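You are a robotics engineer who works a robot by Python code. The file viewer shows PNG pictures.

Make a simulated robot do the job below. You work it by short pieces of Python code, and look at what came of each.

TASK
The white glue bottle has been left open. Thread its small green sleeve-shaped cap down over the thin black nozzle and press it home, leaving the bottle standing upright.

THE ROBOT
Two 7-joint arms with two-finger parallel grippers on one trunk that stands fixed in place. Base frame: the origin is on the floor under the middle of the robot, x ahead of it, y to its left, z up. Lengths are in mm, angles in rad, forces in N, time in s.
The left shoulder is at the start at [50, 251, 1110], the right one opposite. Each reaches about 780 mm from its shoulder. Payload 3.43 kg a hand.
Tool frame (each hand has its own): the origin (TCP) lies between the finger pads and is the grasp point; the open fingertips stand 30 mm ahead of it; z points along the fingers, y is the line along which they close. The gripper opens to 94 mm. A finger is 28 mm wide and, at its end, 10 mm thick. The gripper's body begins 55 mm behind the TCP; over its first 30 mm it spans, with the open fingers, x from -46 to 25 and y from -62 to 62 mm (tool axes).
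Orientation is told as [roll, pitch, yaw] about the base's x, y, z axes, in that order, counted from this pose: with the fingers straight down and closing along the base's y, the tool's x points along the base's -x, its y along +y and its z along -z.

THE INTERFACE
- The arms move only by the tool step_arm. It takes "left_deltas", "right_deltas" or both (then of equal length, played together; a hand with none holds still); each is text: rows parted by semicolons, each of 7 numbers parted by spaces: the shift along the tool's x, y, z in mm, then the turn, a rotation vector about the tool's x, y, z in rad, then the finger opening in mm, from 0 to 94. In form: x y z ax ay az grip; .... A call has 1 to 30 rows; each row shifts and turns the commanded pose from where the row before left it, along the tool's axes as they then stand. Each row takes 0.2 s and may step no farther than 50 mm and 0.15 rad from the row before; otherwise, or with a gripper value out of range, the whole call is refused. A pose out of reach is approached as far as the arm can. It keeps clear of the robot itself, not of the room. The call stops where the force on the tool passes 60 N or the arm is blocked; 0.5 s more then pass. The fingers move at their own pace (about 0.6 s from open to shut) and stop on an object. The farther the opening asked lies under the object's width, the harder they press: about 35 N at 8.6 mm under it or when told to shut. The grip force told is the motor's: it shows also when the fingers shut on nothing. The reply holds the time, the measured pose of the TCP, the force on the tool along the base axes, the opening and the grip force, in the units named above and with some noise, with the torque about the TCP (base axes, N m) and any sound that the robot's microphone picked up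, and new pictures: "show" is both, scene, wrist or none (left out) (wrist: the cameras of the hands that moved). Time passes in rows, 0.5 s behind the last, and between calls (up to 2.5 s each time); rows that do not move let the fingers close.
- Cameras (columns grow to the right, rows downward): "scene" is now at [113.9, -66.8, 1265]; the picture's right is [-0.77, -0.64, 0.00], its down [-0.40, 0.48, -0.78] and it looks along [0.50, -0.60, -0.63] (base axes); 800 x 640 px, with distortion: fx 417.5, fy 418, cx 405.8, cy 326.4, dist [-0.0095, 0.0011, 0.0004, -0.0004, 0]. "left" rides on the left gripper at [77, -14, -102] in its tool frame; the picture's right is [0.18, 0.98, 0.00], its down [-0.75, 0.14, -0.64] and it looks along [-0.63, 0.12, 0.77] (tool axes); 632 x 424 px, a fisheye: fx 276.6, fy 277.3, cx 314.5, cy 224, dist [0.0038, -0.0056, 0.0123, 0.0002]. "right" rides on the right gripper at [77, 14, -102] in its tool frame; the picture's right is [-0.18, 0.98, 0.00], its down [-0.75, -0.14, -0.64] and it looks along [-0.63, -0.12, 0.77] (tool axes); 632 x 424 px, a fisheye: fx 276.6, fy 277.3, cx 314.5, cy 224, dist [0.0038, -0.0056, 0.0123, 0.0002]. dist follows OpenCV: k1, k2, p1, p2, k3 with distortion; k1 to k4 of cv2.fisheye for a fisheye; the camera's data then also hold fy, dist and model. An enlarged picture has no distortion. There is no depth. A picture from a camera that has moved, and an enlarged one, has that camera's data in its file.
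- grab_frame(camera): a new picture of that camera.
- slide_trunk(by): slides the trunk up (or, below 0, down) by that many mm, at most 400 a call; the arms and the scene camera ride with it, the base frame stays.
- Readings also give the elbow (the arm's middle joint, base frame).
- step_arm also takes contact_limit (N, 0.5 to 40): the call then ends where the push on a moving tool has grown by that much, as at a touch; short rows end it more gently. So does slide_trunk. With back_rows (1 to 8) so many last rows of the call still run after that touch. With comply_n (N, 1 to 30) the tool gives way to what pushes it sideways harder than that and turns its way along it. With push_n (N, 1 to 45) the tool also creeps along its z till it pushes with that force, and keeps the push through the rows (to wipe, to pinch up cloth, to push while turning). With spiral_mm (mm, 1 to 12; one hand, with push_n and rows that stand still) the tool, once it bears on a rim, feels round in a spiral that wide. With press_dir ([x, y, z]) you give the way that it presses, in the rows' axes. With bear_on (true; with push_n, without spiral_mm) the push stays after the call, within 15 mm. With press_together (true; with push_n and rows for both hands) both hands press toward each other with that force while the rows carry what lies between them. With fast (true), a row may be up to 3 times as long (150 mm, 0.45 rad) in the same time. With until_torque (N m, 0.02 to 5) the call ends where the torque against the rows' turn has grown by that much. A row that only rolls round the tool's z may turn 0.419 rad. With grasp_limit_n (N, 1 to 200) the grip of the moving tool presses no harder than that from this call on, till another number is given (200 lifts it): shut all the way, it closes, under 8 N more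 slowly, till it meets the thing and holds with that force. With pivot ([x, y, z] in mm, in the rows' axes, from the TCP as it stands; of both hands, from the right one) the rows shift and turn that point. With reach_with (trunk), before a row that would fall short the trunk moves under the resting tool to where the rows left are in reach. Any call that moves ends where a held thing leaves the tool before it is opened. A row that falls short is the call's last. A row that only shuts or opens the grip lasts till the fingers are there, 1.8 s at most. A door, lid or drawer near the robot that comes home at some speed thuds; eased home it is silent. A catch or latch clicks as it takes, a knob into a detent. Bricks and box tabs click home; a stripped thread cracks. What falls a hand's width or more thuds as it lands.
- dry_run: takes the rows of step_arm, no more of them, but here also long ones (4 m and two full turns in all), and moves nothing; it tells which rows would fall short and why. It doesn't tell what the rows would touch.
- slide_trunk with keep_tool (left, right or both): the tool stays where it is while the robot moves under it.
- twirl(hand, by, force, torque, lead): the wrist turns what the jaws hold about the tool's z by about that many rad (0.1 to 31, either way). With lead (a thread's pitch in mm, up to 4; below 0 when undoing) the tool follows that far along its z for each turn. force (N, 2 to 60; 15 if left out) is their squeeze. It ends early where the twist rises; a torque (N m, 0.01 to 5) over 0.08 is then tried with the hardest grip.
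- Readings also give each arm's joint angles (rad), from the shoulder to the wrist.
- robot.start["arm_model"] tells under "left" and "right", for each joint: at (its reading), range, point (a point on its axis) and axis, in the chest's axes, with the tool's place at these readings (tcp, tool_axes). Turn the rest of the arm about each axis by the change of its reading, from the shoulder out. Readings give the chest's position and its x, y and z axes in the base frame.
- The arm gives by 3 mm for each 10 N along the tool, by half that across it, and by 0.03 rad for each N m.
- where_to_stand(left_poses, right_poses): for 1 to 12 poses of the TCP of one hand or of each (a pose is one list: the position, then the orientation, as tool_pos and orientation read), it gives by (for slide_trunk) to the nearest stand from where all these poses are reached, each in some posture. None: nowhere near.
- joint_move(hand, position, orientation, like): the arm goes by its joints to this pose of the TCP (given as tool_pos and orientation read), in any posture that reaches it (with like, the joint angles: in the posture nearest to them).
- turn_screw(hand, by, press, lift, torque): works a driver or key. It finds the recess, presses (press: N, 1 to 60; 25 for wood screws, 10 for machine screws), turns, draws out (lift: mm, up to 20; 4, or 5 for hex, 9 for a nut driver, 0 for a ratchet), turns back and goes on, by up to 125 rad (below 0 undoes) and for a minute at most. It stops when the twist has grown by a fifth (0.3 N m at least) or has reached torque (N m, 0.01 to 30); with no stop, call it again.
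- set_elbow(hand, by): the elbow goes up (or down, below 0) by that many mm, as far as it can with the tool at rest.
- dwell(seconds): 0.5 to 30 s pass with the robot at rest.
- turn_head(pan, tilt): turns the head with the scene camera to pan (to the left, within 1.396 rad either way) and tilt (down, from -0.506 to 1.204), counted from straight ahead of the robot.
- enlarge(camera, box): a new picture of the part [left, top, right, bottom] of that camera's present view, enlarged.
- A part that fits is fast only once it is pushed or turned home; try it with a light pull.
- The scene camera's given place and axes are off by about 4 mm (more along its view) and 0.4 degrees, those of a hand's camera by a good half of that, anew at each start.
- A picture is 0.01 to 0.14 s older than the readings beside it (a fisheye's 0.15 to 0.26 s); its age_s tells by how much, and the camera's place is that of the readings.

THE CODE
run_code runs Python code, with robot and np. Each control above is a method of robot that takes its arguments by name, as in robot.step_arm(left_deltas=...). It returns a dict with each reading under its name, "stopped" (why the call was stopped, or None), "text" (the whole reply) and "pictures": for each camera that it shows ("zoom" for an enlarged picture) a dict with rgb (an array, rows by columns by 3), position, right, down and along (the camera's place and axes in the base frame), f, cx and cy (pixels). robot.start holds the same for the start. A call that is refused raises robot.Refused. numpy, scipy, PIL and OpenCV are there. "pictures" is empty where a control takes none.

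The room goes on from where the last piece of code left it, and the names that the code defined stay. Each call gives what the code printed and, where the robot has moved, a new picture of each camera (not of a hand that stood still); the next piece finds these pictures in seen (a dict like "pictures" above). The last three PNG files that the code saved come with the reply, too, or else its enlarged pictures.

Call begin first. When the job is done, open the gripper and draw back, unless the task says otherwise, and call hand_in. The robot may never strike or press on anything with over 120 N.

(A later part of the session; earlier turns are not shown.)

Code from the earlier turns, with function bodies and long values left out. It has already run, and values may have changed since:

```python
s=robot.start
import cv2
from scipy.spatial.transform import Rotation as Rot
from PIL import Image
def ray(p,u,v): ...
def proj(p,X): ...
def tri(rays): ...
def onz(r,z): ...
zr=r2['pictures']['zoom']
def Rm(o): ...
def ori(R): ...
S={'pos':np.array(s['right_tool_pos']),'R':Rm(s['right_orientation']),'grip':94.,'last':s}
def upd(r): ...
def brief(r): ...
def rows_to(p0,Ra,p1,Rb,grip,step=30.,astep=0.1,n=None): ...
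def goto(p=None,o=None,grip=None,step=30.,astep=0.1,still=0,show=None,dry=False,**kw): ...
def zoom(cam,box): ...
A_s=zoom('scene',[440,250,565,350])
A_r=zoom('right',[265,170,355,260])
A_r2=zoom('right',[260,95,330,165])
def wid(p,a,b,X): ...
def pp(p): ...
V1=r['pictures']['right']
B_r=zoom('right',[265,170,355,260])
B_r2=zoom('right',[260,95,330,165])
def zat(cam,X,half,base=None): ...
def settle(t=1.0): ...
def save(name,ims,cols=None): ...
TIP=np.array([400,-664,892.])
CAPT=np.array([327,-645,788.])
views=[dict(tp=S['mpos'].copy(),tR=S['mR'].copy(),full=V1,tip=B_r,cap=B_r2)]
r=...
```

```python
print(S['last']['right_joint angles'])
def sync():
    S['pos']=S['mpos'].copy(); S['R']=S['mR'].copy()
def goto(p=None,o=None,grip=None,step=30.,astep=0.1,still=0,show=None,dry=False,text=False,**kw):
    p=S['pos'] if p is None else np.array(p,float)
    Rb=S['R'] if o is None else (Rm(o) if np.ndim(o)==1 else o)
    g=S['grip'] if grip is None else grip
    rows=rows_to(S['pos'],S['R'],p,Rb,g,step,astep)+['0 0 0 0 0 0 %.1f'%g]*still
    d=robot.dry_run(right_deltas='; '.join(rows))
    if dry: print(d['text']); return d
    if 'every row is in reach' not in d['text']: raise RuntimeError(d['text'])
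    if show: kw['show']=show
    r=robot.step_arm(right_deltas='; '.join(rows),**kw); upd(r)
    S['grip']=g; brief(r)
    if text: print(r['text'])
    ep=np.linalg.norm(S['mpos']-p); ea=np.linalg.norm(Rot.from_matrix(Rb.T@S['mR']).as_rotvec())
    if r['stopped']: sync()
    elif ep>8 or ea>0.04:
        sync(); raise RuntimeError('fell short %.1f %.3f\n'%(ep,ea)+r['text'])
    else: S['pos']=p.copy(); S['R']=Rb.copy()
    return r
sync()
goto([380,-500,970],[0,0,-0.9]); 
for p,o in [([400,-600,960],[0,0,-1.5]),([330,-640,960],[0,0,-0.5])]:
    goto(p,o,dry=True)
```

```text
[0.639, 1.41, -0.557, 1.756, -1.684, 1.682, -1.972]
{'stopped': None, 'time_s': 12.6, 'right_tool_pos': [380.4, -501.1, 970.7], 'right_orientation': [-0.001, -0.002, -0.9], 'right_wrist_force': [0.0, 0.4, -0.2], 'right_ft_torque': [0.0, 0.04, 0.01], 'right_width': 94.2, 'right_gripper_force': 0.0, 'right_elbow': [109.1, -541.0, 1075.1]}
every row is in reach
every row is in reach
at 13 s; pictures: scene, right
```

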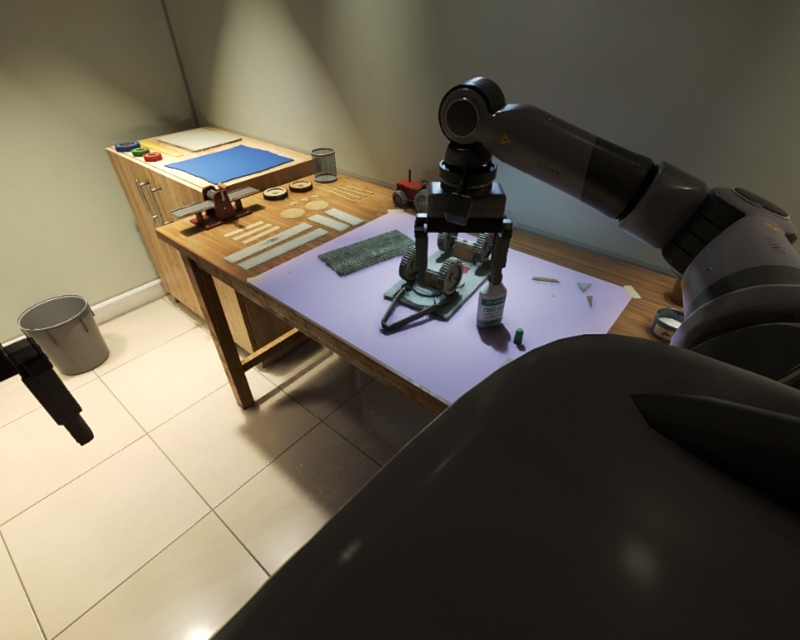

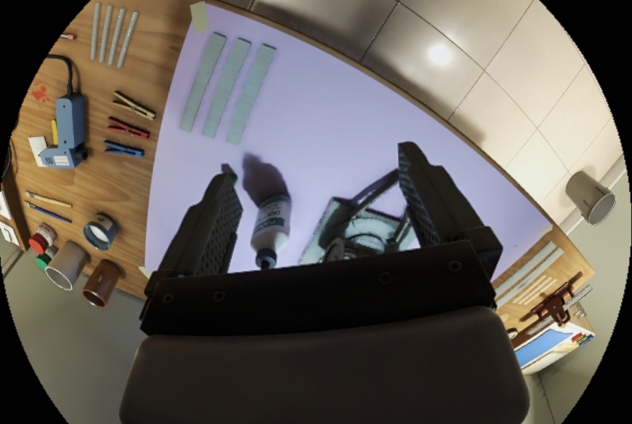

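```python
views=views[:4]
def view(p,o):
    goto(p,o); r=settle(1.0); print(r['right_joint angles'])
    f=robot.grab_frame(camera='right')['pictures']['right']
    v=dict(tp=S['mpos'].copy(),tR=S['mR'].copy(),full=f,tip=zat('right',TIP,40,f),cap=zat('right',CAPT,40,f))
    views.append(v); return v
view([385,-630,965],[0,0,-1.5])
view([390,-660,965],[0,0,-2.5])
view([370,-660,950],[0,0,-0.7])
save('m_full.png',[v['full']['rgb'] for v in views[4:]],2)
save('m_tip.png',[v['tip']['rgb'] for v in views[4:]],2)
save('m_cap.png',[v['cap']['rgb'] for v in views[4:]],2)
```

```text
{'stopped': None, 'time_s': 14.3, 'right_tool_pos': [384.7, -630.6, 965.4], 'right_orientation': [-0.001, -0.001, -1.503], 'right_wrist_force': [0.3, 0.9, 0.0], 'right_ft_torque': [-0.01, -0.02, -0.01], 'right_width': 94.2, 'right_gripper_force': 0.1, 'right_elbow': [124.6, -536.5, 1072.5]}
[0.908, 1.328, -0.506, 1.185, -1.876, 1.89, -1.915]
{'stopped': None, 'time_s': 17.6, 'right_tool_pos': [388.9, -660.1, 966.1], 'right_orientation': [0.002, 0.003, -2.507], 'right_wrist_force': [-0.2, 0.1, -0.6], 'right_ft_torque': [0.01, -0.02, 0.0], 'right_width': 94.2, 'right_gripper_force': 0.1, 'right_elbow': [143.8, -530.5, 1069.1]}
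[1.002, 1.253, -0.49, 1.002, -2.023, 1.908, -1.065]
{'stopped': None, 'time_s': 22.6, 'right_tool_pos': [368.7, -660.0, 950.1], 'right_orientation': [0.005, -0.001, -0.701], 'right_wrist_force': [-0.6, 0.2, 0.3], 'right_ft_torque': [-0.01, -0.02, 0.03], 'right_width': 94.2, 'right_gripper_force': 0.0, 'right_elbow': [113.8, -542.4, 1078.7]}
[0.906, 1.386, -0.597, 1.107, -1.817, 1.798, -2.801]
at 24 s; pictures: scene, right, m_full.png, m_tip.png, m_cap.png
```

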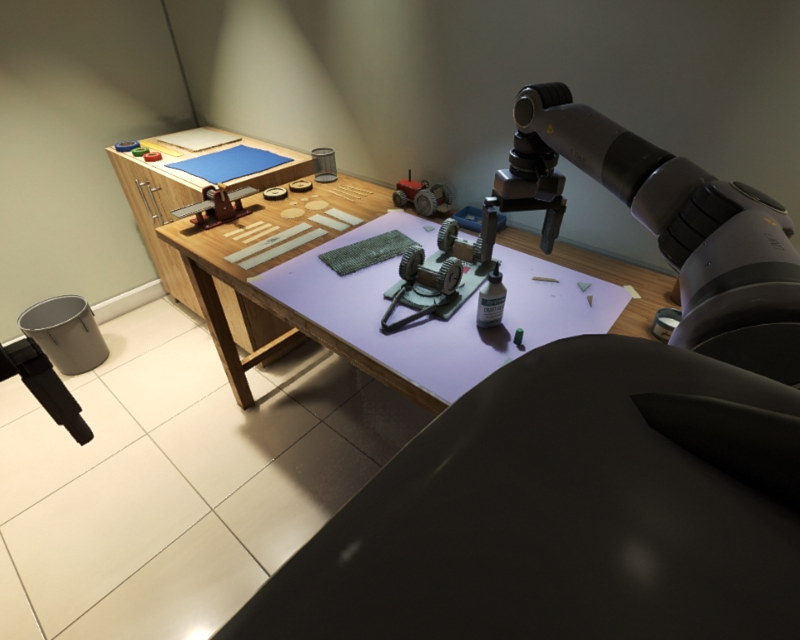

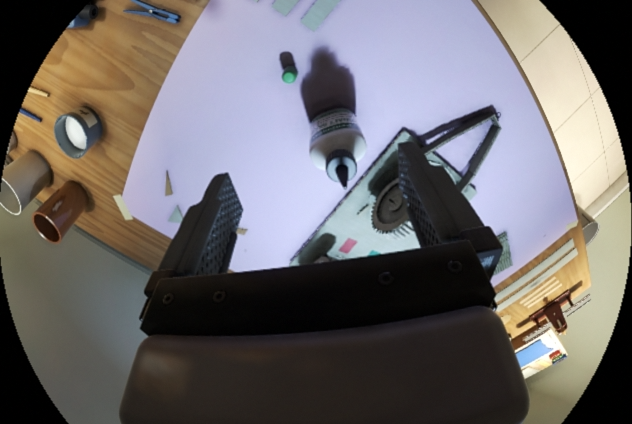

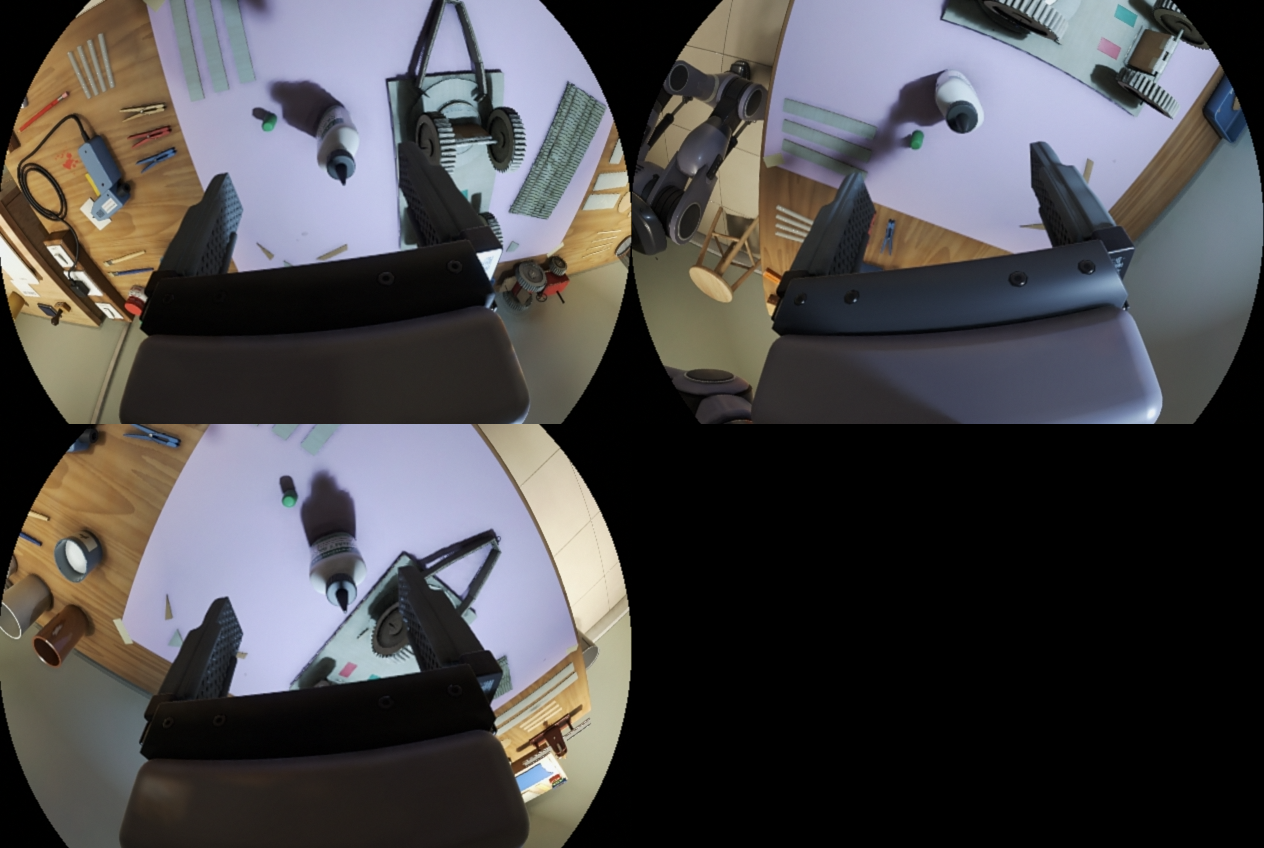

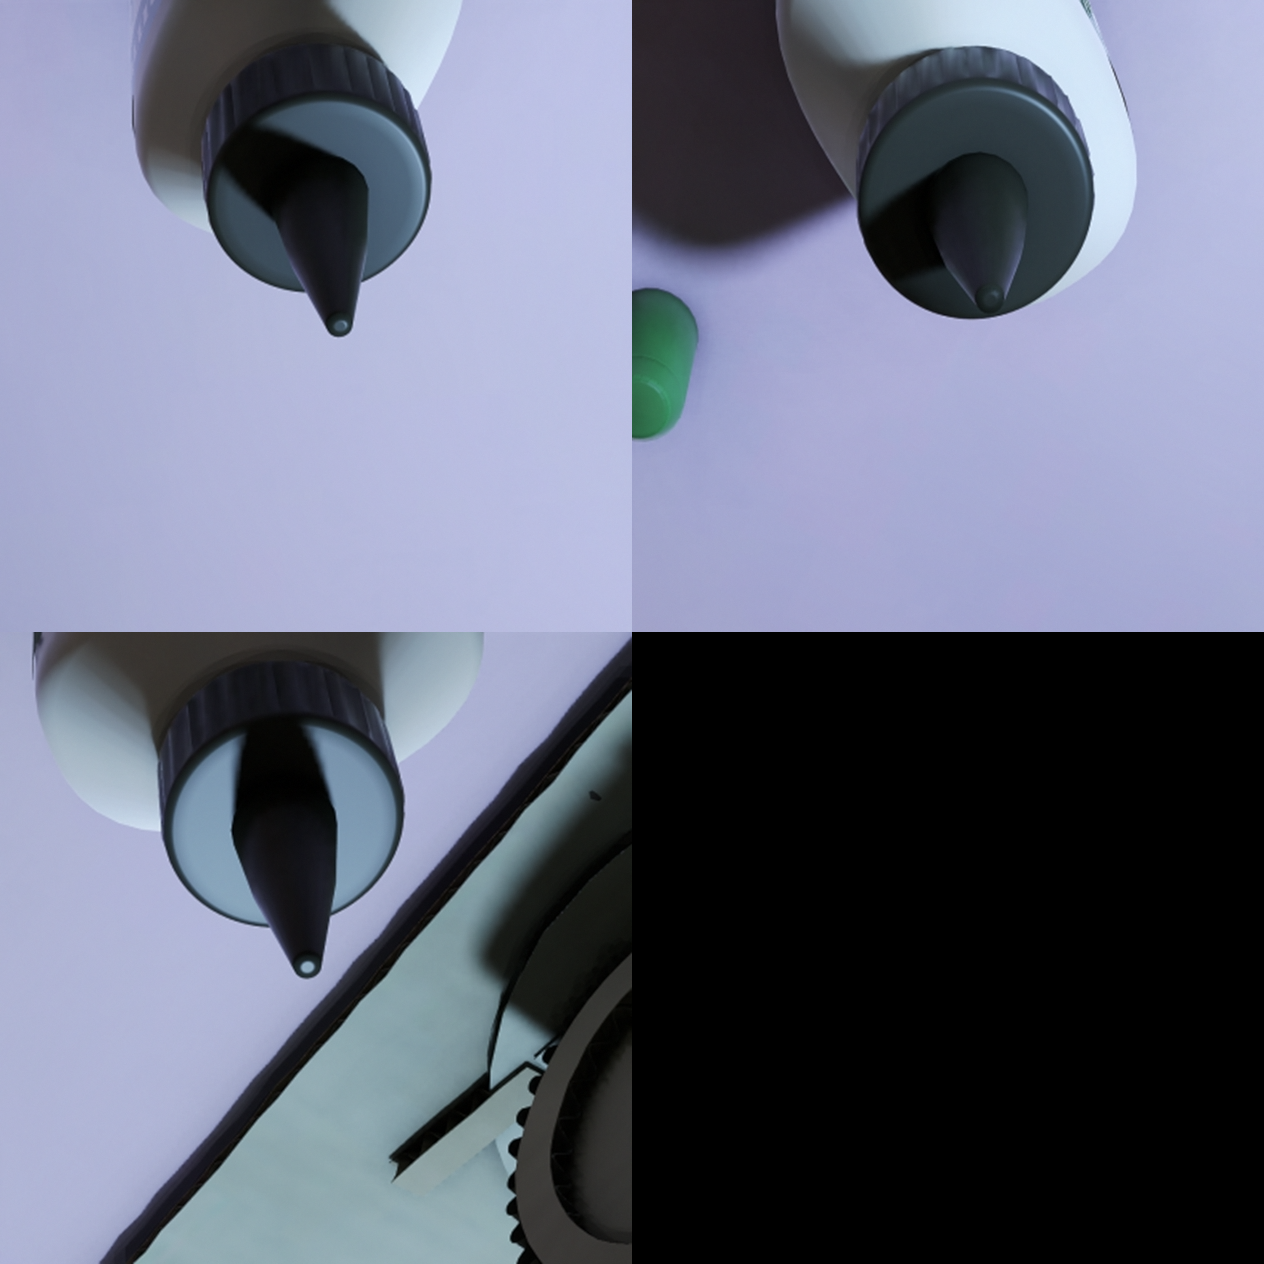

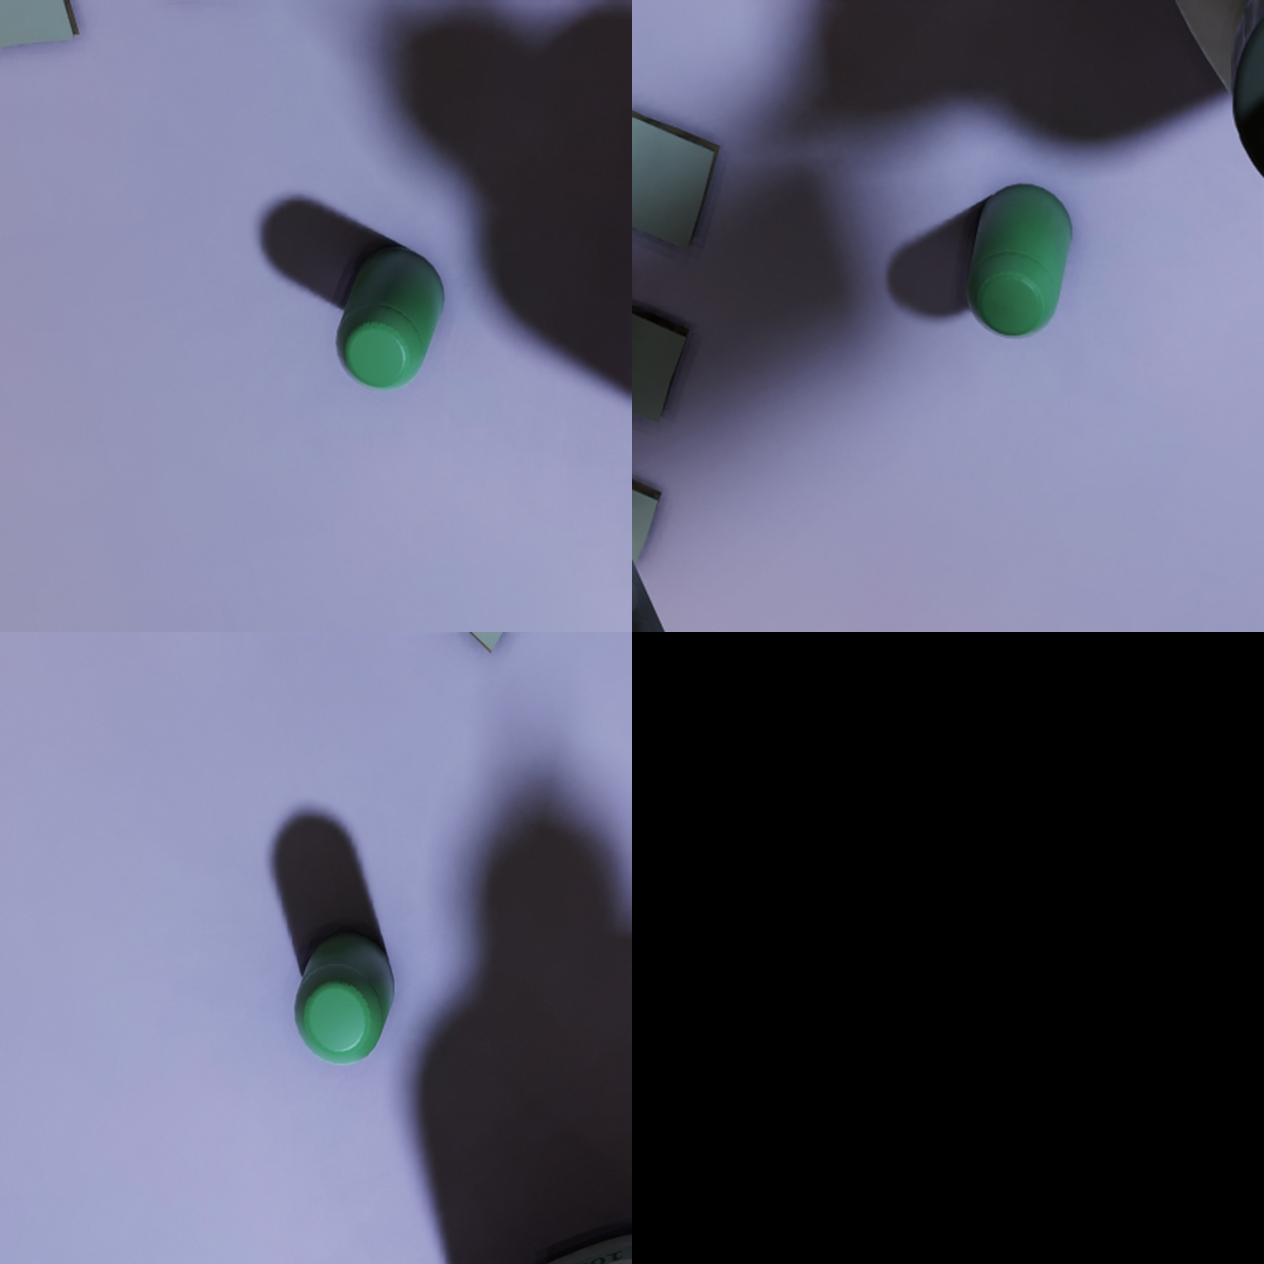

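```python
from scipy.optimize import least_squares
tips=[(320.5,478.5),(338,307),(964-632,303),(343,934-632),(340,325),(989-632,300),(307,967-632)]
caps=[(310,394),(338,365),(970-632,367),(340,996-632),(375,356),(1012-632,304),(337,1017-632)]
cols=[(323.5,364),(368,157),(998-632,152),(377,788-632),(320,191),(977-632,199),(283,822-632)]
obs=[]
for v,t,c,k in zip(views,tips,caps,cols):
    obs+= [('tip',v['tip'],t),('cap',v['cap'],c),('col',v['tip'],k)]
obs+=[('tip',zr,(246,480)),('cap',zr,(292,226))]
for n in ('tip','cap','col'): print(n,tri([ray(p,*uv) for m,p,uv in obs if m==n]))
for v in views:
    p=v['full']; print(v['tR'].T@(p['position']-v['tp']), v['tR'].T@p['along'], v['tR'].T@p['right'])
def corr(p,x):
    C=np.array([p['right'],p['down'],p['along']]).T
    q=dict(p); q['position']=p['position']+C@x[:3]
    C2=C@Rot.from_rotvec(x[3:6]).as_matrix()
    q['right'],q['down'],q['along']=C2.T
    return q
names=['tip','cap','col']
def res(x):
    P={n:x[6+3*i:9+3*i] for i,n in enumerate(names)}
    out=[]
    for n,p,uv in obs:
        o,d=ray(corr(p,x),*uv); out+=list(np.cross(P[n]-o,d)/0.7)
    return np.r_[out,x[:3]/1.5,x[3:6]/0.003]
sol=least_squares(res,np.r_[np.zeros(6),TIP,CAPT,TIP-[0,0,25]])
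print(sol.x[:3],sol.x[3:6]*1000,sol.x[6:].reshape(-1,3)); print((sol.fun[:-6]*0.7).reshape(-1,3))
print(np.sqrt(np.diag(np.linalg.inv(sol.jac.T@sol.jac))))
```

```text
tip (array([ 403.355, -666.587,  886.596]), [0.09, 1.23, 0.3, 1.06, 0.7, 0.96, 0.18, 1.41])
cap (array([ 330.582, -650.233,  777.865]), [0.43, 0.78, 0.29, 0.92, 0.93, 0.69, 0.84, 1.08])
col (array([ 403.397, -666.706,  859.102]), [0.49, 0.93, 0.79, 0.88, 0.44, 0.77, 0.37])
[ 75.815  15.087 -99.574] [-0.633 -0.116  0.765] [-0.184  0.983 -0.003]
[  76.686   13.361 -102.35 ] [-0.631 -0.116  0.767] [-0.183  0.983 -0.002]
[  77.328   13.916 -102.227] [-0.63  -0.119  0.768] [-0.186  0.983  0.   ]
[  76.622   15.638 -100.146] [-0.633 -0.118  0.765] [-0.184  0.983 -0.001]
[  76.408   14.056 -102.024] [-0.632 -0.117  0.766] [-0.183  0.983 -0.001]
[  75.512   14.511 -100.12 ] [-0.63  -0.117  0.768] [-0.183  0.983 -0.   ]
[  77.106   14.787 -101.796] [-0.631 -0.116  0.767] [-0.182  0.983 -0.001]
[-0.138 -0.399 -0.24 ] [-2.29  -1.449 -1.635] [[ 402.911 -666.594  887.417]
 [ 330.226 -650.295  779.691]
 [ 402.941 -666.774  859.79 ]]
[[-0.121  0.142 -0.166]
 [-0.191 -0.136 -0.02 ]
 [ 0.095  0.238 -0.038]
 [-0.819 -0.893  0.016]
 [-0.781 -0.27  -0.059]
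 [-0.774 -0.761 -0.037]
 [-0.123  0.316 -0.284]
 [-0.198 -0.236  0.037]
 [ 0.016  0.648 -0.333]
 [ 0.657 -0.169  0.588]
 [ 0.454 -0.568  0.272]
 [ 0.438 -0.322  0.45 ]
 [-0.224  0.16  -0.113]
 [-0.255  0.681 -0.175]
 [-0.058  0.144 -0.082]
 [-0.212 -0.004  0.066]
 [ 0.058 -0.562  0.021]
 [-0.084 -0.236  0.069]
 [ 0.227  0.286 -0.003]
 [ 0.586  0.461 -0.063]
 [ 0.309  0.269  0.04 ]
 [ 0.557  0.273  0.155]
 [ 0.341  0.539 -0.243]]
[0.505 1.07  1.217 0.002 0.002 0.002 0.492 0.455 1.877 0.341 0.377 2.276
 0.509 0.447 1.998]
at 24 s; pictures: none, as the robot has not moved
```

```python
Cn=np.array([[-0.184,0.983,0],[-0.753,-0.141,-0.643],[-0.632,-0.118,0.766]]).T
U,_,Vt=np.linalg.svd(Cn); Cn=U@Vt
def fromtool(p,tp,tR):
    q=dict(p); q['position']=tp+tR@np.array([77,14,-102.]); q['right'],q['down'],q['along']=(tR@Cn).T; return q
obs0=obs
obs=[]
for v,t,c,k in zip(views,tips,caps,cols):
    obs+= [('tip',fromtool(v['tip'],v['tp'],v['tR']),t),('cap',fromtool(v['cap'],v['tp'],v['tR']),c),('col',fromtool(v['tip'],v['tp'],v['tR']),k)]
q=fromtool(zr,np.array(s['right_tool_pos']),Rm(s['right_orientation']))
obs+=[('tip',q,(246,480)),('cap',q,(292,226))]
sol2=least_squares(res,np.r_[np.zeros(6),TIP,CAPT,TIP-[0,0,25]])
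print(sol2.x[:3],sol2.x[3:6]*1000,sol2.x[6:].reshape(-1,3)); print(np.linalg.norm((sol2.fun[:-6]*0.7).reshape(-1,3),axis=1)); print(sol.cost,sol2.cost)
for i in range(3):
    r=settle(0.5); f=robot.grab_frame(camera='right')['pictures']['right']
    print(S['mpos'],r['right_orientation'],f['position'],np.round(f['along'],4))
```

```text
[ 0.794 -1.18  -1.222] [-0.637  0.797  0.388] [[ 404.185 -667.051  884.813]
 [ 330.32  -650.228  775.444]
 [ 404.28  -667.227  856.642]]
[0.916 1.05  0.777 0.836 0.322 0.698 0.843 1.464 0.874 0.683 0.885 0.895
 0.344 0.392 0.501 0.498 0.306 0.296 0.323 0.855 0.393 0.779 0.106]
9.893868772771379 13.152649761156827
[ 368.9 -659.9  950.2] [0.003, -0.001, -0.705] [ 319.4 -598.9 1051.9] [ 0.408 -0.496 -0.767]
[ 368.9 -660.   950.1] [0.003, -0.001, -0.705] [ 319.4 -598.9 1051.8] [ 0.408 -0.496 -0.767]
[ 368.8 -660.   950.1] [0.005, -0.001, -0.705] [ 319.4 -598.9 1051.9] [ 0.408 -0.496 -0.767]
at 25 s; pictures: scene
```

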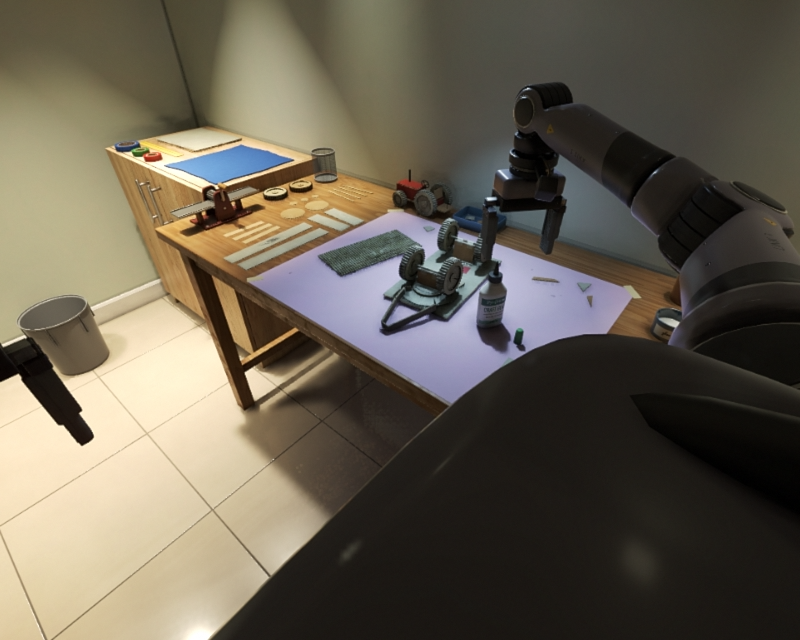

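```python
TIP=np.array([403.4,-666.8,886.3]); CAPT=np.array([330.3,-650.3,778.])
r=goto([330.3,-650.3,950],[0,0,-0.7],grip=44); print(r['right_joint angles'])
for y in (-0.3,-0.4,-0.5,-0.6):
    print(y); goto([330.3,-650.3,792],[0,0,y],dry=True)
```

```text
{'stopped': None, 'time_s': 26.2, 'right_tool_pos': [329.5, -651.8, 951.0], 'right_orientation': [-0.001, -0.004, -0.702], 'right_wrist_force': [-0.2, -0.9, -0.1], 'right_ft_torque': [-0.01, 0.02, 0.01], 'right_width': 44.3, 'right_gripper_force': 0.1, 'right_elbow': [58.0, -549.1, 1119.9]}
[0.714, 1.625, -0.654, 1.314, -1.548, 1.635, -2.728]
-0.3
right hand would fall short: row 5, 6 (row 5: joint 7 at its end (1 is at the shoulder); short by 18.0 mm and 0.052 rad; another posture of the arm reaches the last pose; with reach_with the robot looks for a place from which the rows are in reach)
-0.4
right hand would fall short: row 6 (row 6: joint 7 at its end (1 is at the shoulder); short by 9.0 mm and 0.017 rad; another posture of the arm reaches the last pose; with reach_with the robot looks for a place from which the rows are in reach)
-0.5
every row is in reach
-0.6
every row is in reach
at 26 s; pictures: scene, right
```

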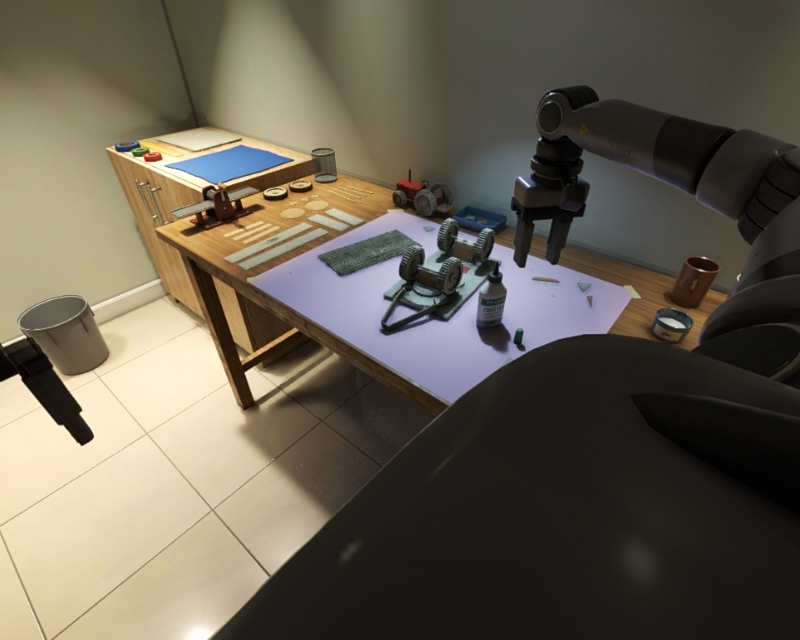

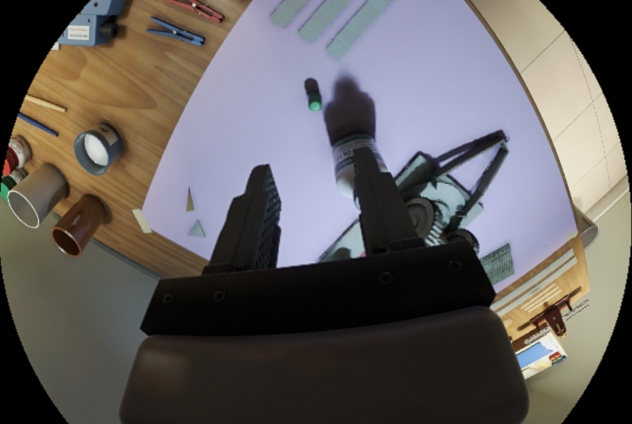

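```python
r=goto([330.3,-650.3,850],[0,0,-0.55],step=20); r=settle(1.0); brief(r); print(r['right_joint angles'])
f=robot.grab_frame(camera='right')['pictures']['right']
C1=zoom('right',[255,105,375,225])
def T(pt): return S['mpos']+S['mR']@np.array(pt,float)
def mark(p,pts,name=None,col=(255,0,0)):
    im=p['rgb'].copy()
    for X in pts:
        u,v=proj(p,X); cv2.drawMarker(im,(int(round(u)),int(round(v))),col,cv2.MARKER_CROSS,12,1)
    if name: Image.fromarray(im).save(name)
    return im
mark(C1,[CAPT,T([14,22,30]),T([14,-22,30]),T([-14,22,30]),T([-14,-22,30]),T([0,0,30]),T([0,0,72])],'c1.png')
C2=zoom('scene',[460,225,610,365]); mark(C2,[CAPT,TIP,T([0,0,30])],'c2.png');
```

```text
{'stopped': None, 'time_s': 27.7, 'right_tool_pos': [330.8, -649.8, 850.3], 'right_orientation': [0.002, -0.005, -0.551], 'right_wrist_force': [-0.5, -0.3, 0.4], 'right_ft_torque': [0.01, 0.04, -0.01], 'right_width': 44.3, 'right_gripper_force': 0.2, 'right_elbow': [68.4, -551.5, 1107.0]}
{'stopped': None, 'time_s': 28.7, 'right_tool_pos': [330.8, -650.0, 850.5], 'right_orientation': [0.002, -0.005, -0.553], 'right_wrist_force': [0.4, 0.1, -0.1], 'right_ft_torque': [0.01, 0.02, 0.0], 'right_width': 44.3, 'right_gripper_force': 0.0, 'right_elbow': [67.3, -546.2, 1108.3]}
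[0.569, 1.588, -0.82, 1.299, -1.491, 1.328, -2.882]
at 29 s; pictures: scene, right, c1.png, c2.png
```

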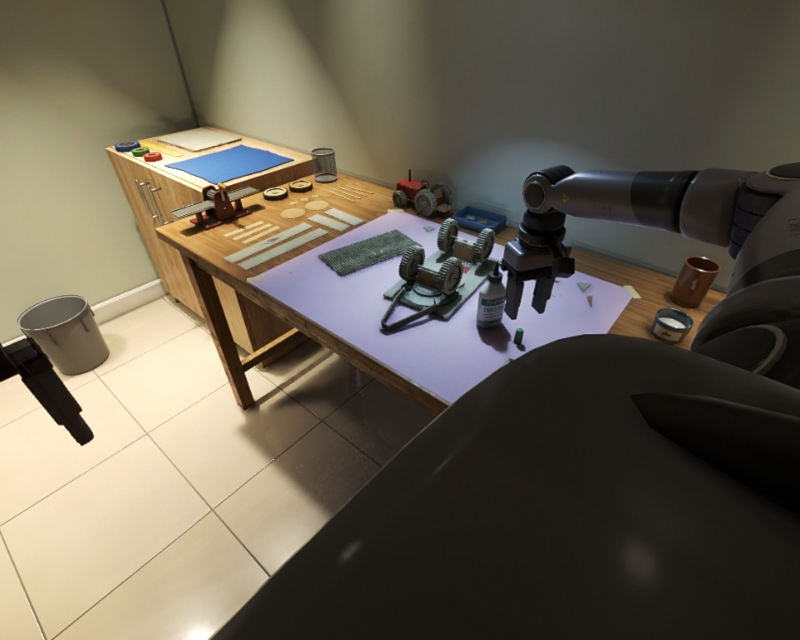

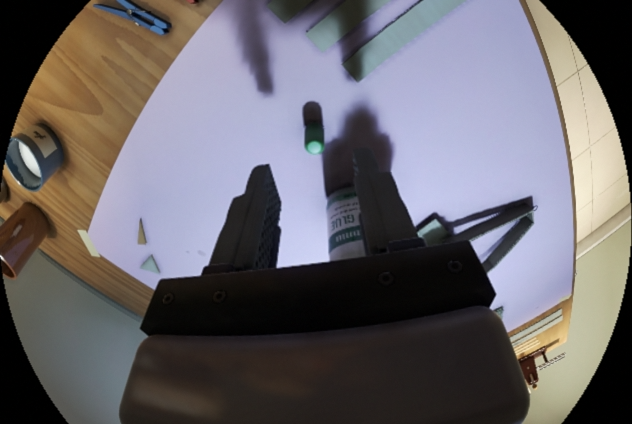

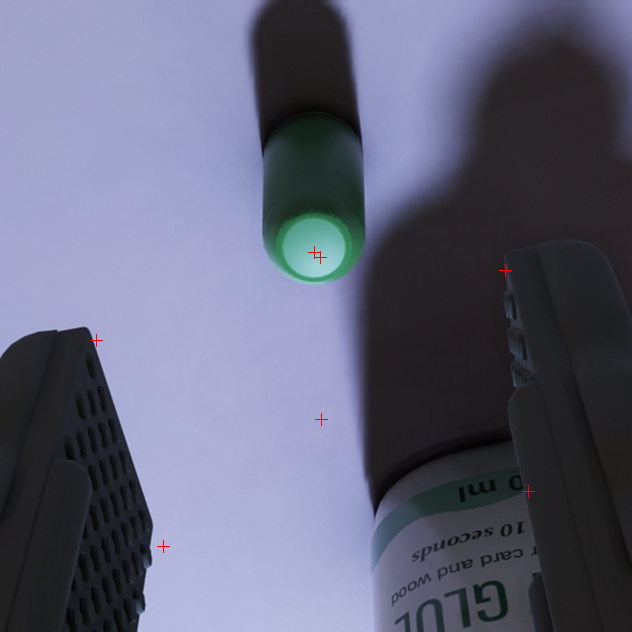

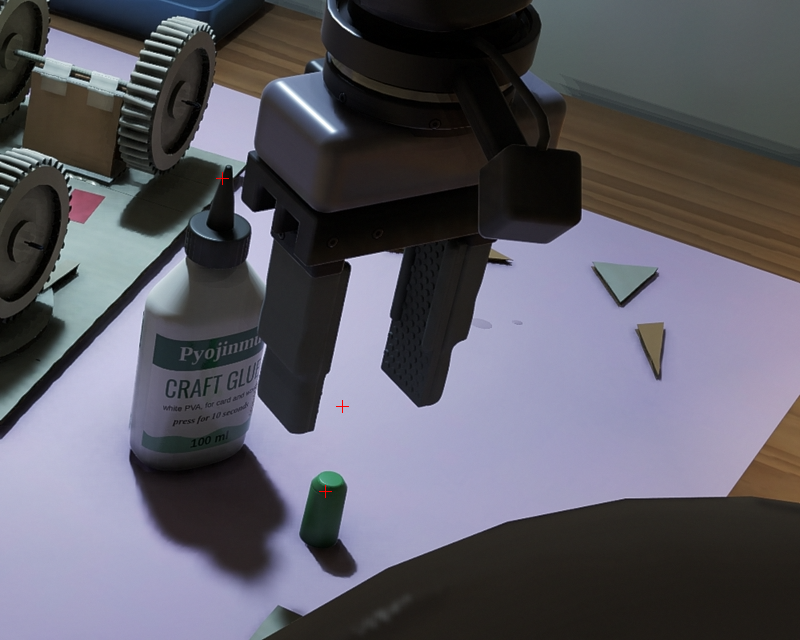

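```python
r=goto([330.3,-650.3,815],step=12,contact_limit=3); 
if not r['stopped']:
    r=goto([330.3,-650.3,790],step=6,contact_limit=3)
r=settle(1.0); brief(r); print(r['right_joint angles'])
C1=zoom('right',[255,115,375,235])
mark(C1,[CAPT,T([14,22,30]),T([14,-22,30]),T([-14,22,30]),T([-14,-22,30]),T([0,0,12])],'c1.png')
C2=zoom('scene',[460,235,610,365]); mark(C2,[CAPT,TIP,T([0,0,30])],'c2.png');
```

```text
{'stopped': None, 'time_s': 30.5, 'right_tool_pos': [329.7, -650.2, 816.8], 'right_orientation': [0.0, -0.005, -0.553], 'right_wrist_force': [-0.4, 0.1, -0.8], 'right_ft_torque': [0.04, -0.02, -0.01], 'right_width': 44.3, 'right_gripper_force': 0.0, 'right_elbow': [73.6, -547.8, 1095.0]}
{'stopped': None, 'time_s': 31.8, 'right_tool_pos': [329.0, -650.3, 791.9], 'right_orientation': [0.002, -0.004, -0.553], 'right_wrist_force': [0.1, -0.5, 0.1], 'right_ft_torque': [0.06, 0.0, 0.01], 'right_width': 44.3, 'right_gripper_force': 0.1, 'right_elbow': [80.7, -546.1, 1081.6]}
{'stopped': None, 'time_s': 32.8, 'right_tool_pos': [329.0, -650.3, 792.3], 'right_orientation': [0.002, -0.005, -0.553], 'right_wrist_force': [0.7, 0.2, 0.3], 'right_ft_torque': [0.0, -0.02, -0.02], 'right_width': 44.3, 'right_gripper_force': 0.1, 'right_elbow': [76.4, -548.4, 1086.1]}
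[0.504, 1.504, -0.871, 1.223, -1.501, 1.201, -2.906]
at 33 s; pictures: scene, right, c1.png, c2.png
```

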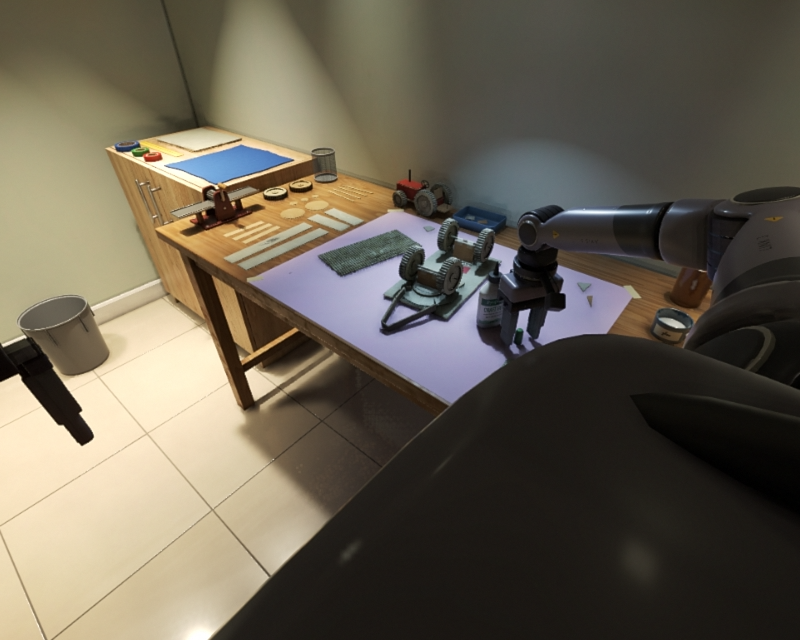

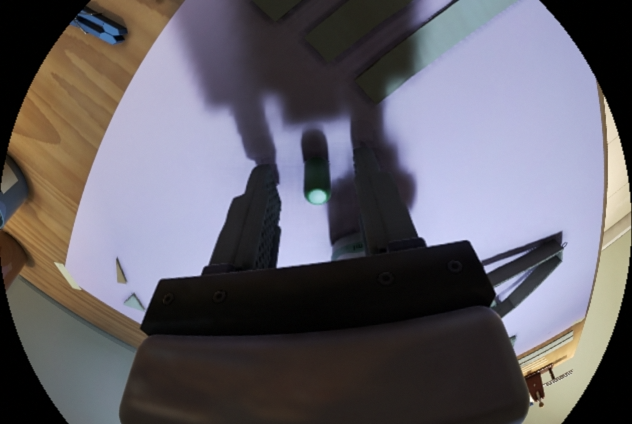

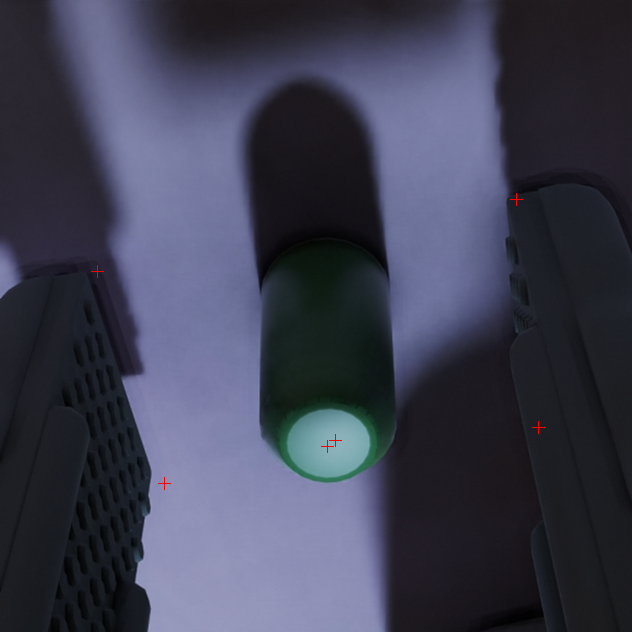

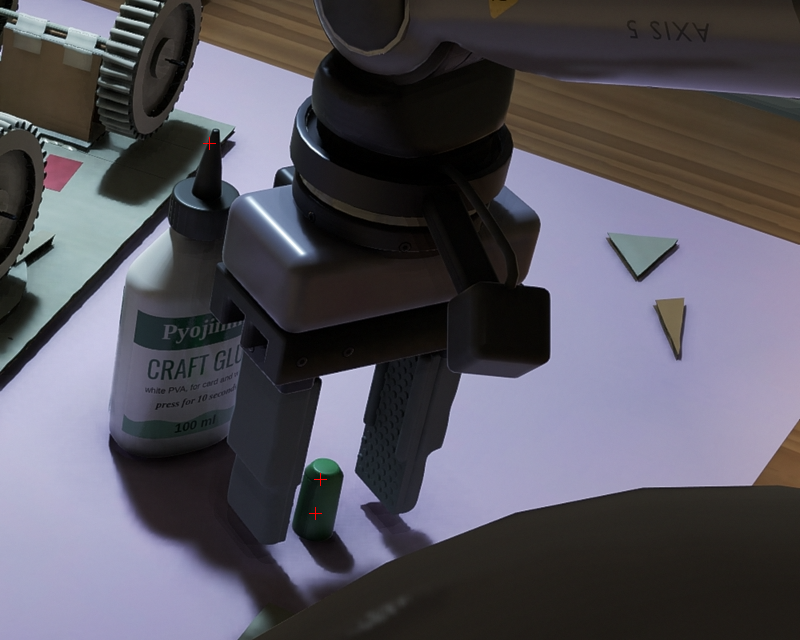

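```python
r=goto(grip=22,still=2)
r=goto(grip=0,still=6,grasp_limit_n=20,text=False)
r=settle(0.7); brief(r); print(r['right_joint angles'])
G_pos=S['mpos'].copy(); G_R=S['mR'].copy()
D1=zoom('right',[275,135,355,215])
D2=zoom('scene',[480,295,560,360])
```

```text
{'stopped': None, 'time_s': 34.0, 'right_tool_pos': [328.9, -650.5, 792.3], 'right_orientation': [-0.001, -0.002, -0.553], 'right_wrist_force': [-0.5, 0.2, -0.4], 'right_ft_torque': [-0.01, -0.04, -0.02], 'right_width': 22.4, 'right_gripper_force': 0.0, 'right_elbow': [78.0, -547.2, 1080.3]}
{'stopped': None, 'time_s': 36.2, 'right_tool_pos': [328.0, -651.3, 792.0], 'right_orientation': [-0.001, -0.002, -0.553], 'right_wrist_force': [-0.4, 0.3, 0.2], 'right_ft_torque': [-0.04, -0.03, 0.0], 'right_width': 15.9, 'right_gripper_force': 20.4, 'right_elbow': [78.0, -547.2, 1080.3]}
{'stopped': None, 'time_s': 36.9, 'right_tool_pos': [328.1, -651.3, 792.0], 'right_orientation': [-0.001, -0.002, -0.553], 'right_wrist_force': [-0.1, -0.2, 0.4], 'right_ft_torque': [0.02, 0.04, 0.03], 'right_width': 15.9, 'right_gripper_force': 20.4, 'right_elbow': [78.0, -547.2, 1080.3]}
[0.506, 1.499, -0.869, 1.216, -1.501, 1.211, -2.909]
at 37 s; pictures: scene, right, 096_zoom.png, 097_zoom.png
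```

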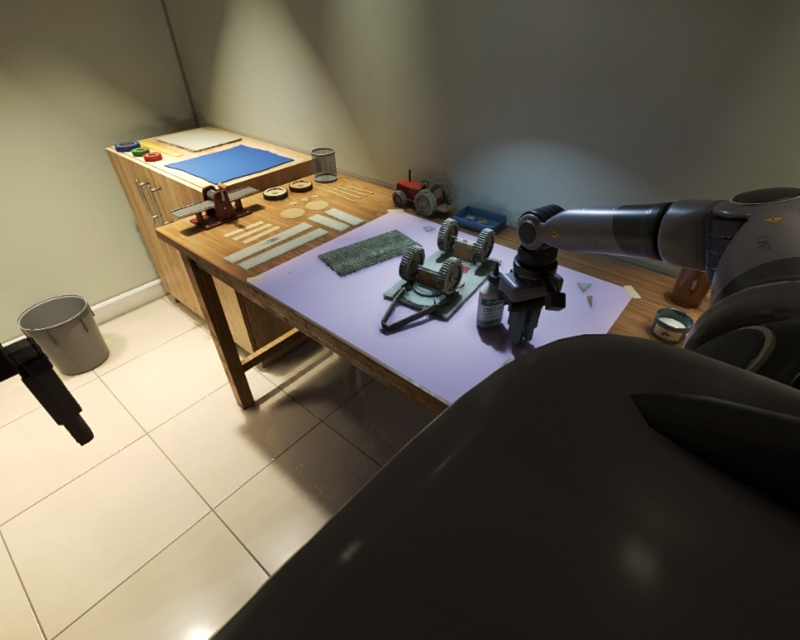

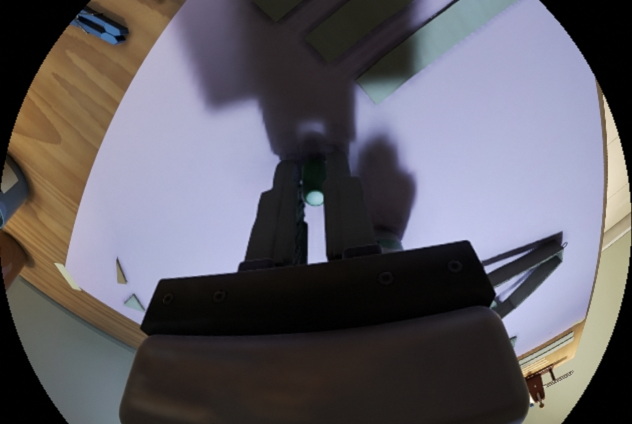

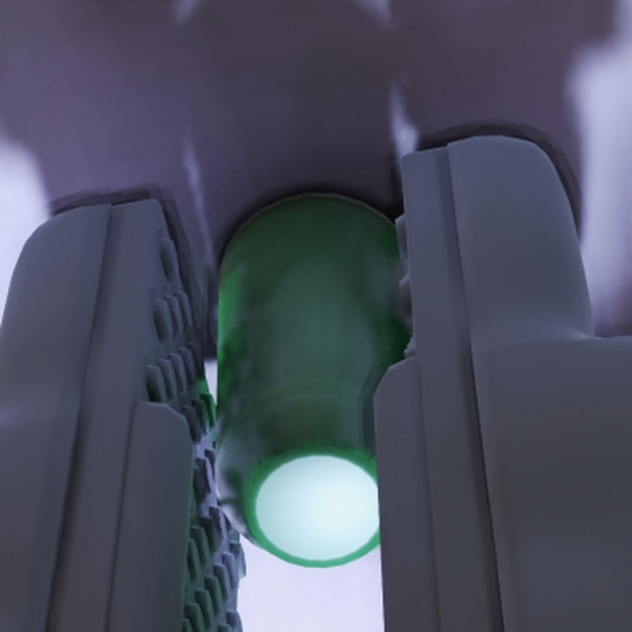

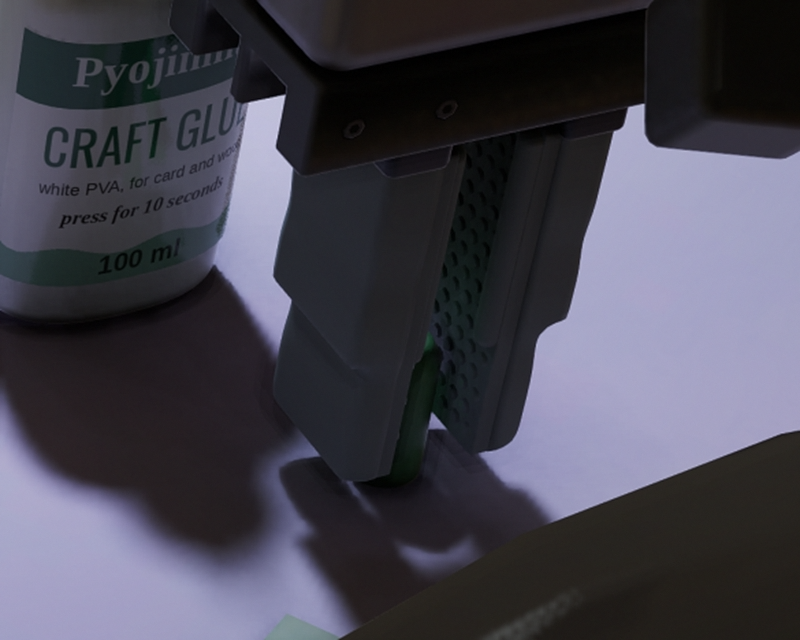

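```python
r=goto([330.3,-650.3,815],step=6)
r=goto([330.3,-650.3,955],step=20)
r=settle(1.0); brief(r); print(r['right_joint angles'])
E1=zoom('right',[275,135,355,215])
E2=zat('scene',T([0,0,30]),40)
```

```text
{'stopped': None, 'time_s': 38.3, 'right_tool_pos': [329.0, -649.8, 816.4], 'right_orientation': [-0.001, -0.002, -0.553], 'right_wrist_force': [-0.1, 0.7, 0.2], 'right_ft_torque': [0.0, 0.0, 0.01], 'right_width': 15.9, 'right_gripper_force': 20.9, 'right_elbow': [73.4, -548.2, 1091.0]}
{'stopped': 'stopped in row 6 (right hand): the held thing left the tool; the commanded pose is now the measured one', 'time_s': 39.8, 'right_tool_pos': [329.2, -650.3, 894.9], 'right_orientation': [-0.001, -0.004, -0.554], 'right_wrist_force': [0.1, -0.2, 0.4], 'right_ft_torque': [0.0, 0.01, -0.02], 'right_width': 0.0, 'right_gripper_force': 22.2, 'right_elbow': [60.9, -551.0, 1120.1]}
{'stopped': None, 'time_s': 40.8, 'right_tool_pos': [329.1, -650.2, 895.3], 'right_orientation': [-0.001, -0.004, -0.554], 'right_wrist_force': [0.6, 0.1, -0.5], 'right_ft_torque': [0.0, 0.04, -0.03], 'right_width': 0.0, 'right_gripper_force': 22.5, 'right_elbow': [60.9, -551.0, 1120.1]}
[0.606, 1.628, -0.742, 1.321, -1.492, 1.449, -2.88]
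at 41 s; pictures: scene, right, 104_zoom.png, 106_zoom.png
```

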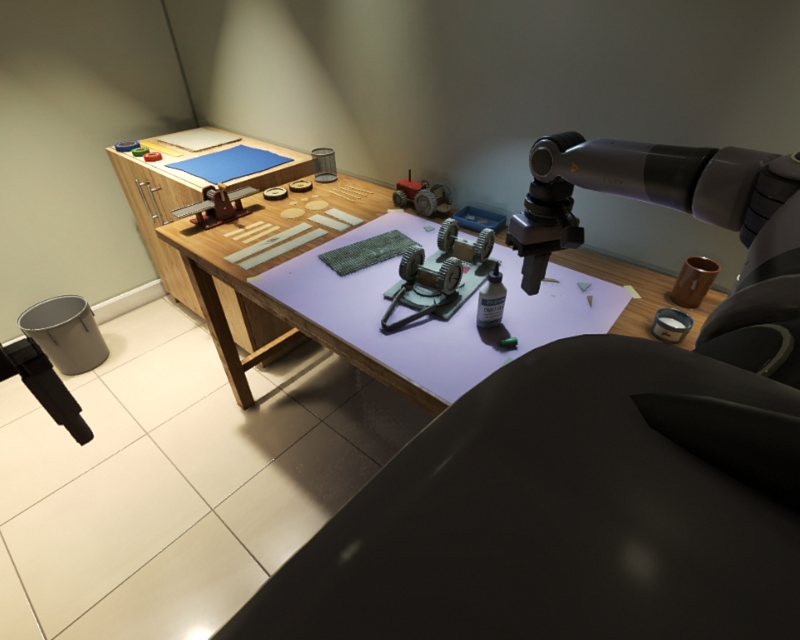

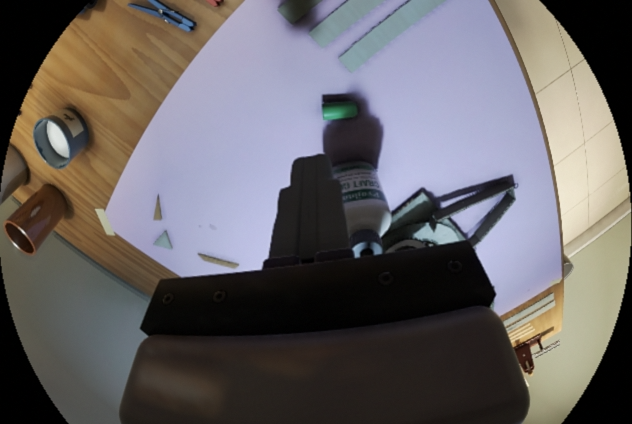

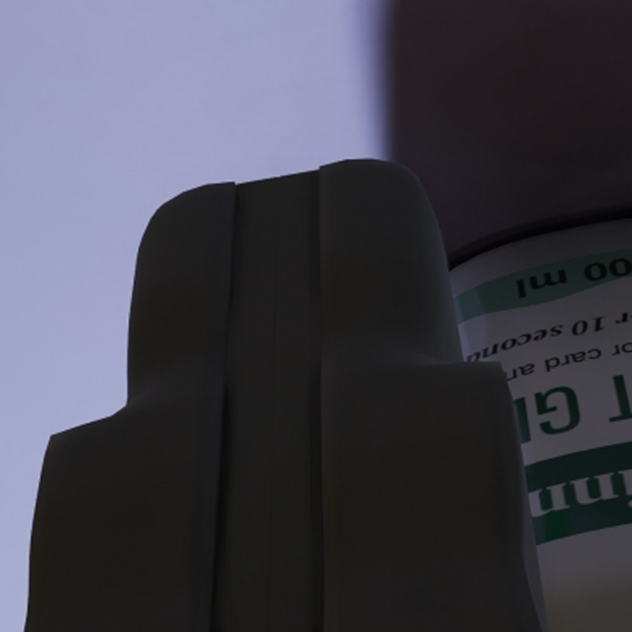

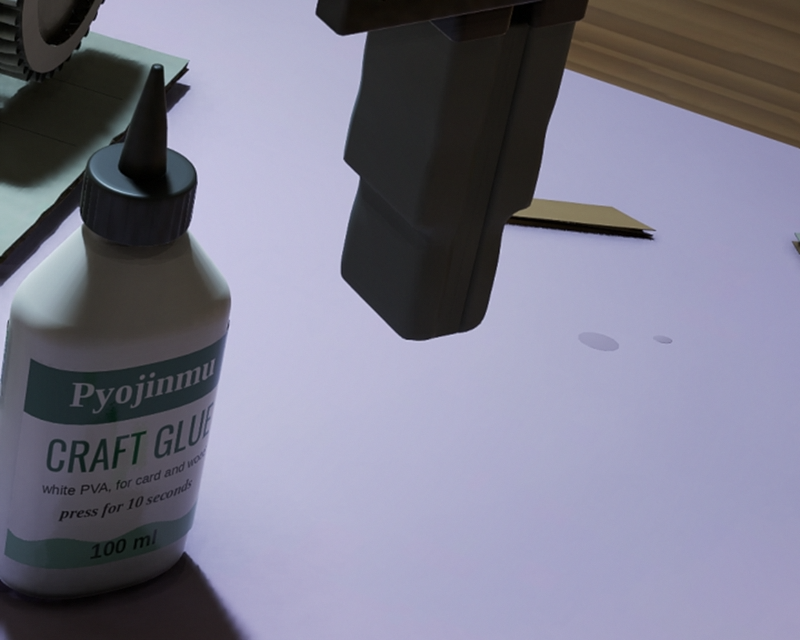

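```python
r=goto([330.3,-650.3,895],[0,0,-0.55],grip=50,still=3); r=settle(1.0); brief(r)
F1=zoom('right',[305,75,375,145])
F2=zoom('scene',[480,320,540,368])
```

```text
{'stopped': None, 'time_s': 41.8, 'right_tool_pos': [330.4, -649.8, 895.5], 'right_orientation': [0.001, 0.006, -0.554], 'right_wrist_force': [0.1, 0.5, -0.6], 'right_ft_torque': [0.0, 0.0, -0.01], 'right_width': 49.6, 'right_gripper_force': 0.0, 'right_elbow': [60.3, -547.6, 1114.4]}
{'stopped': None, 'time_s': 42.8, 'right_tool_pos': [330.5, -649.8, 895.6], 'right_orientation': [0.003, 0.006, -0.554], 'right_wrist_force': [-0.2, 0.0, -0.1], 'right_ft_torque': [-0.03, -0.02, 0.0], 'right_width': 49.6, 'right_gripper_force': 0.1, 'right_elbow': [60.3, -547.6, 1114.4]}
at 43 s; pictures: scene, right, 111_zoom.png, 112_zoom.png
```

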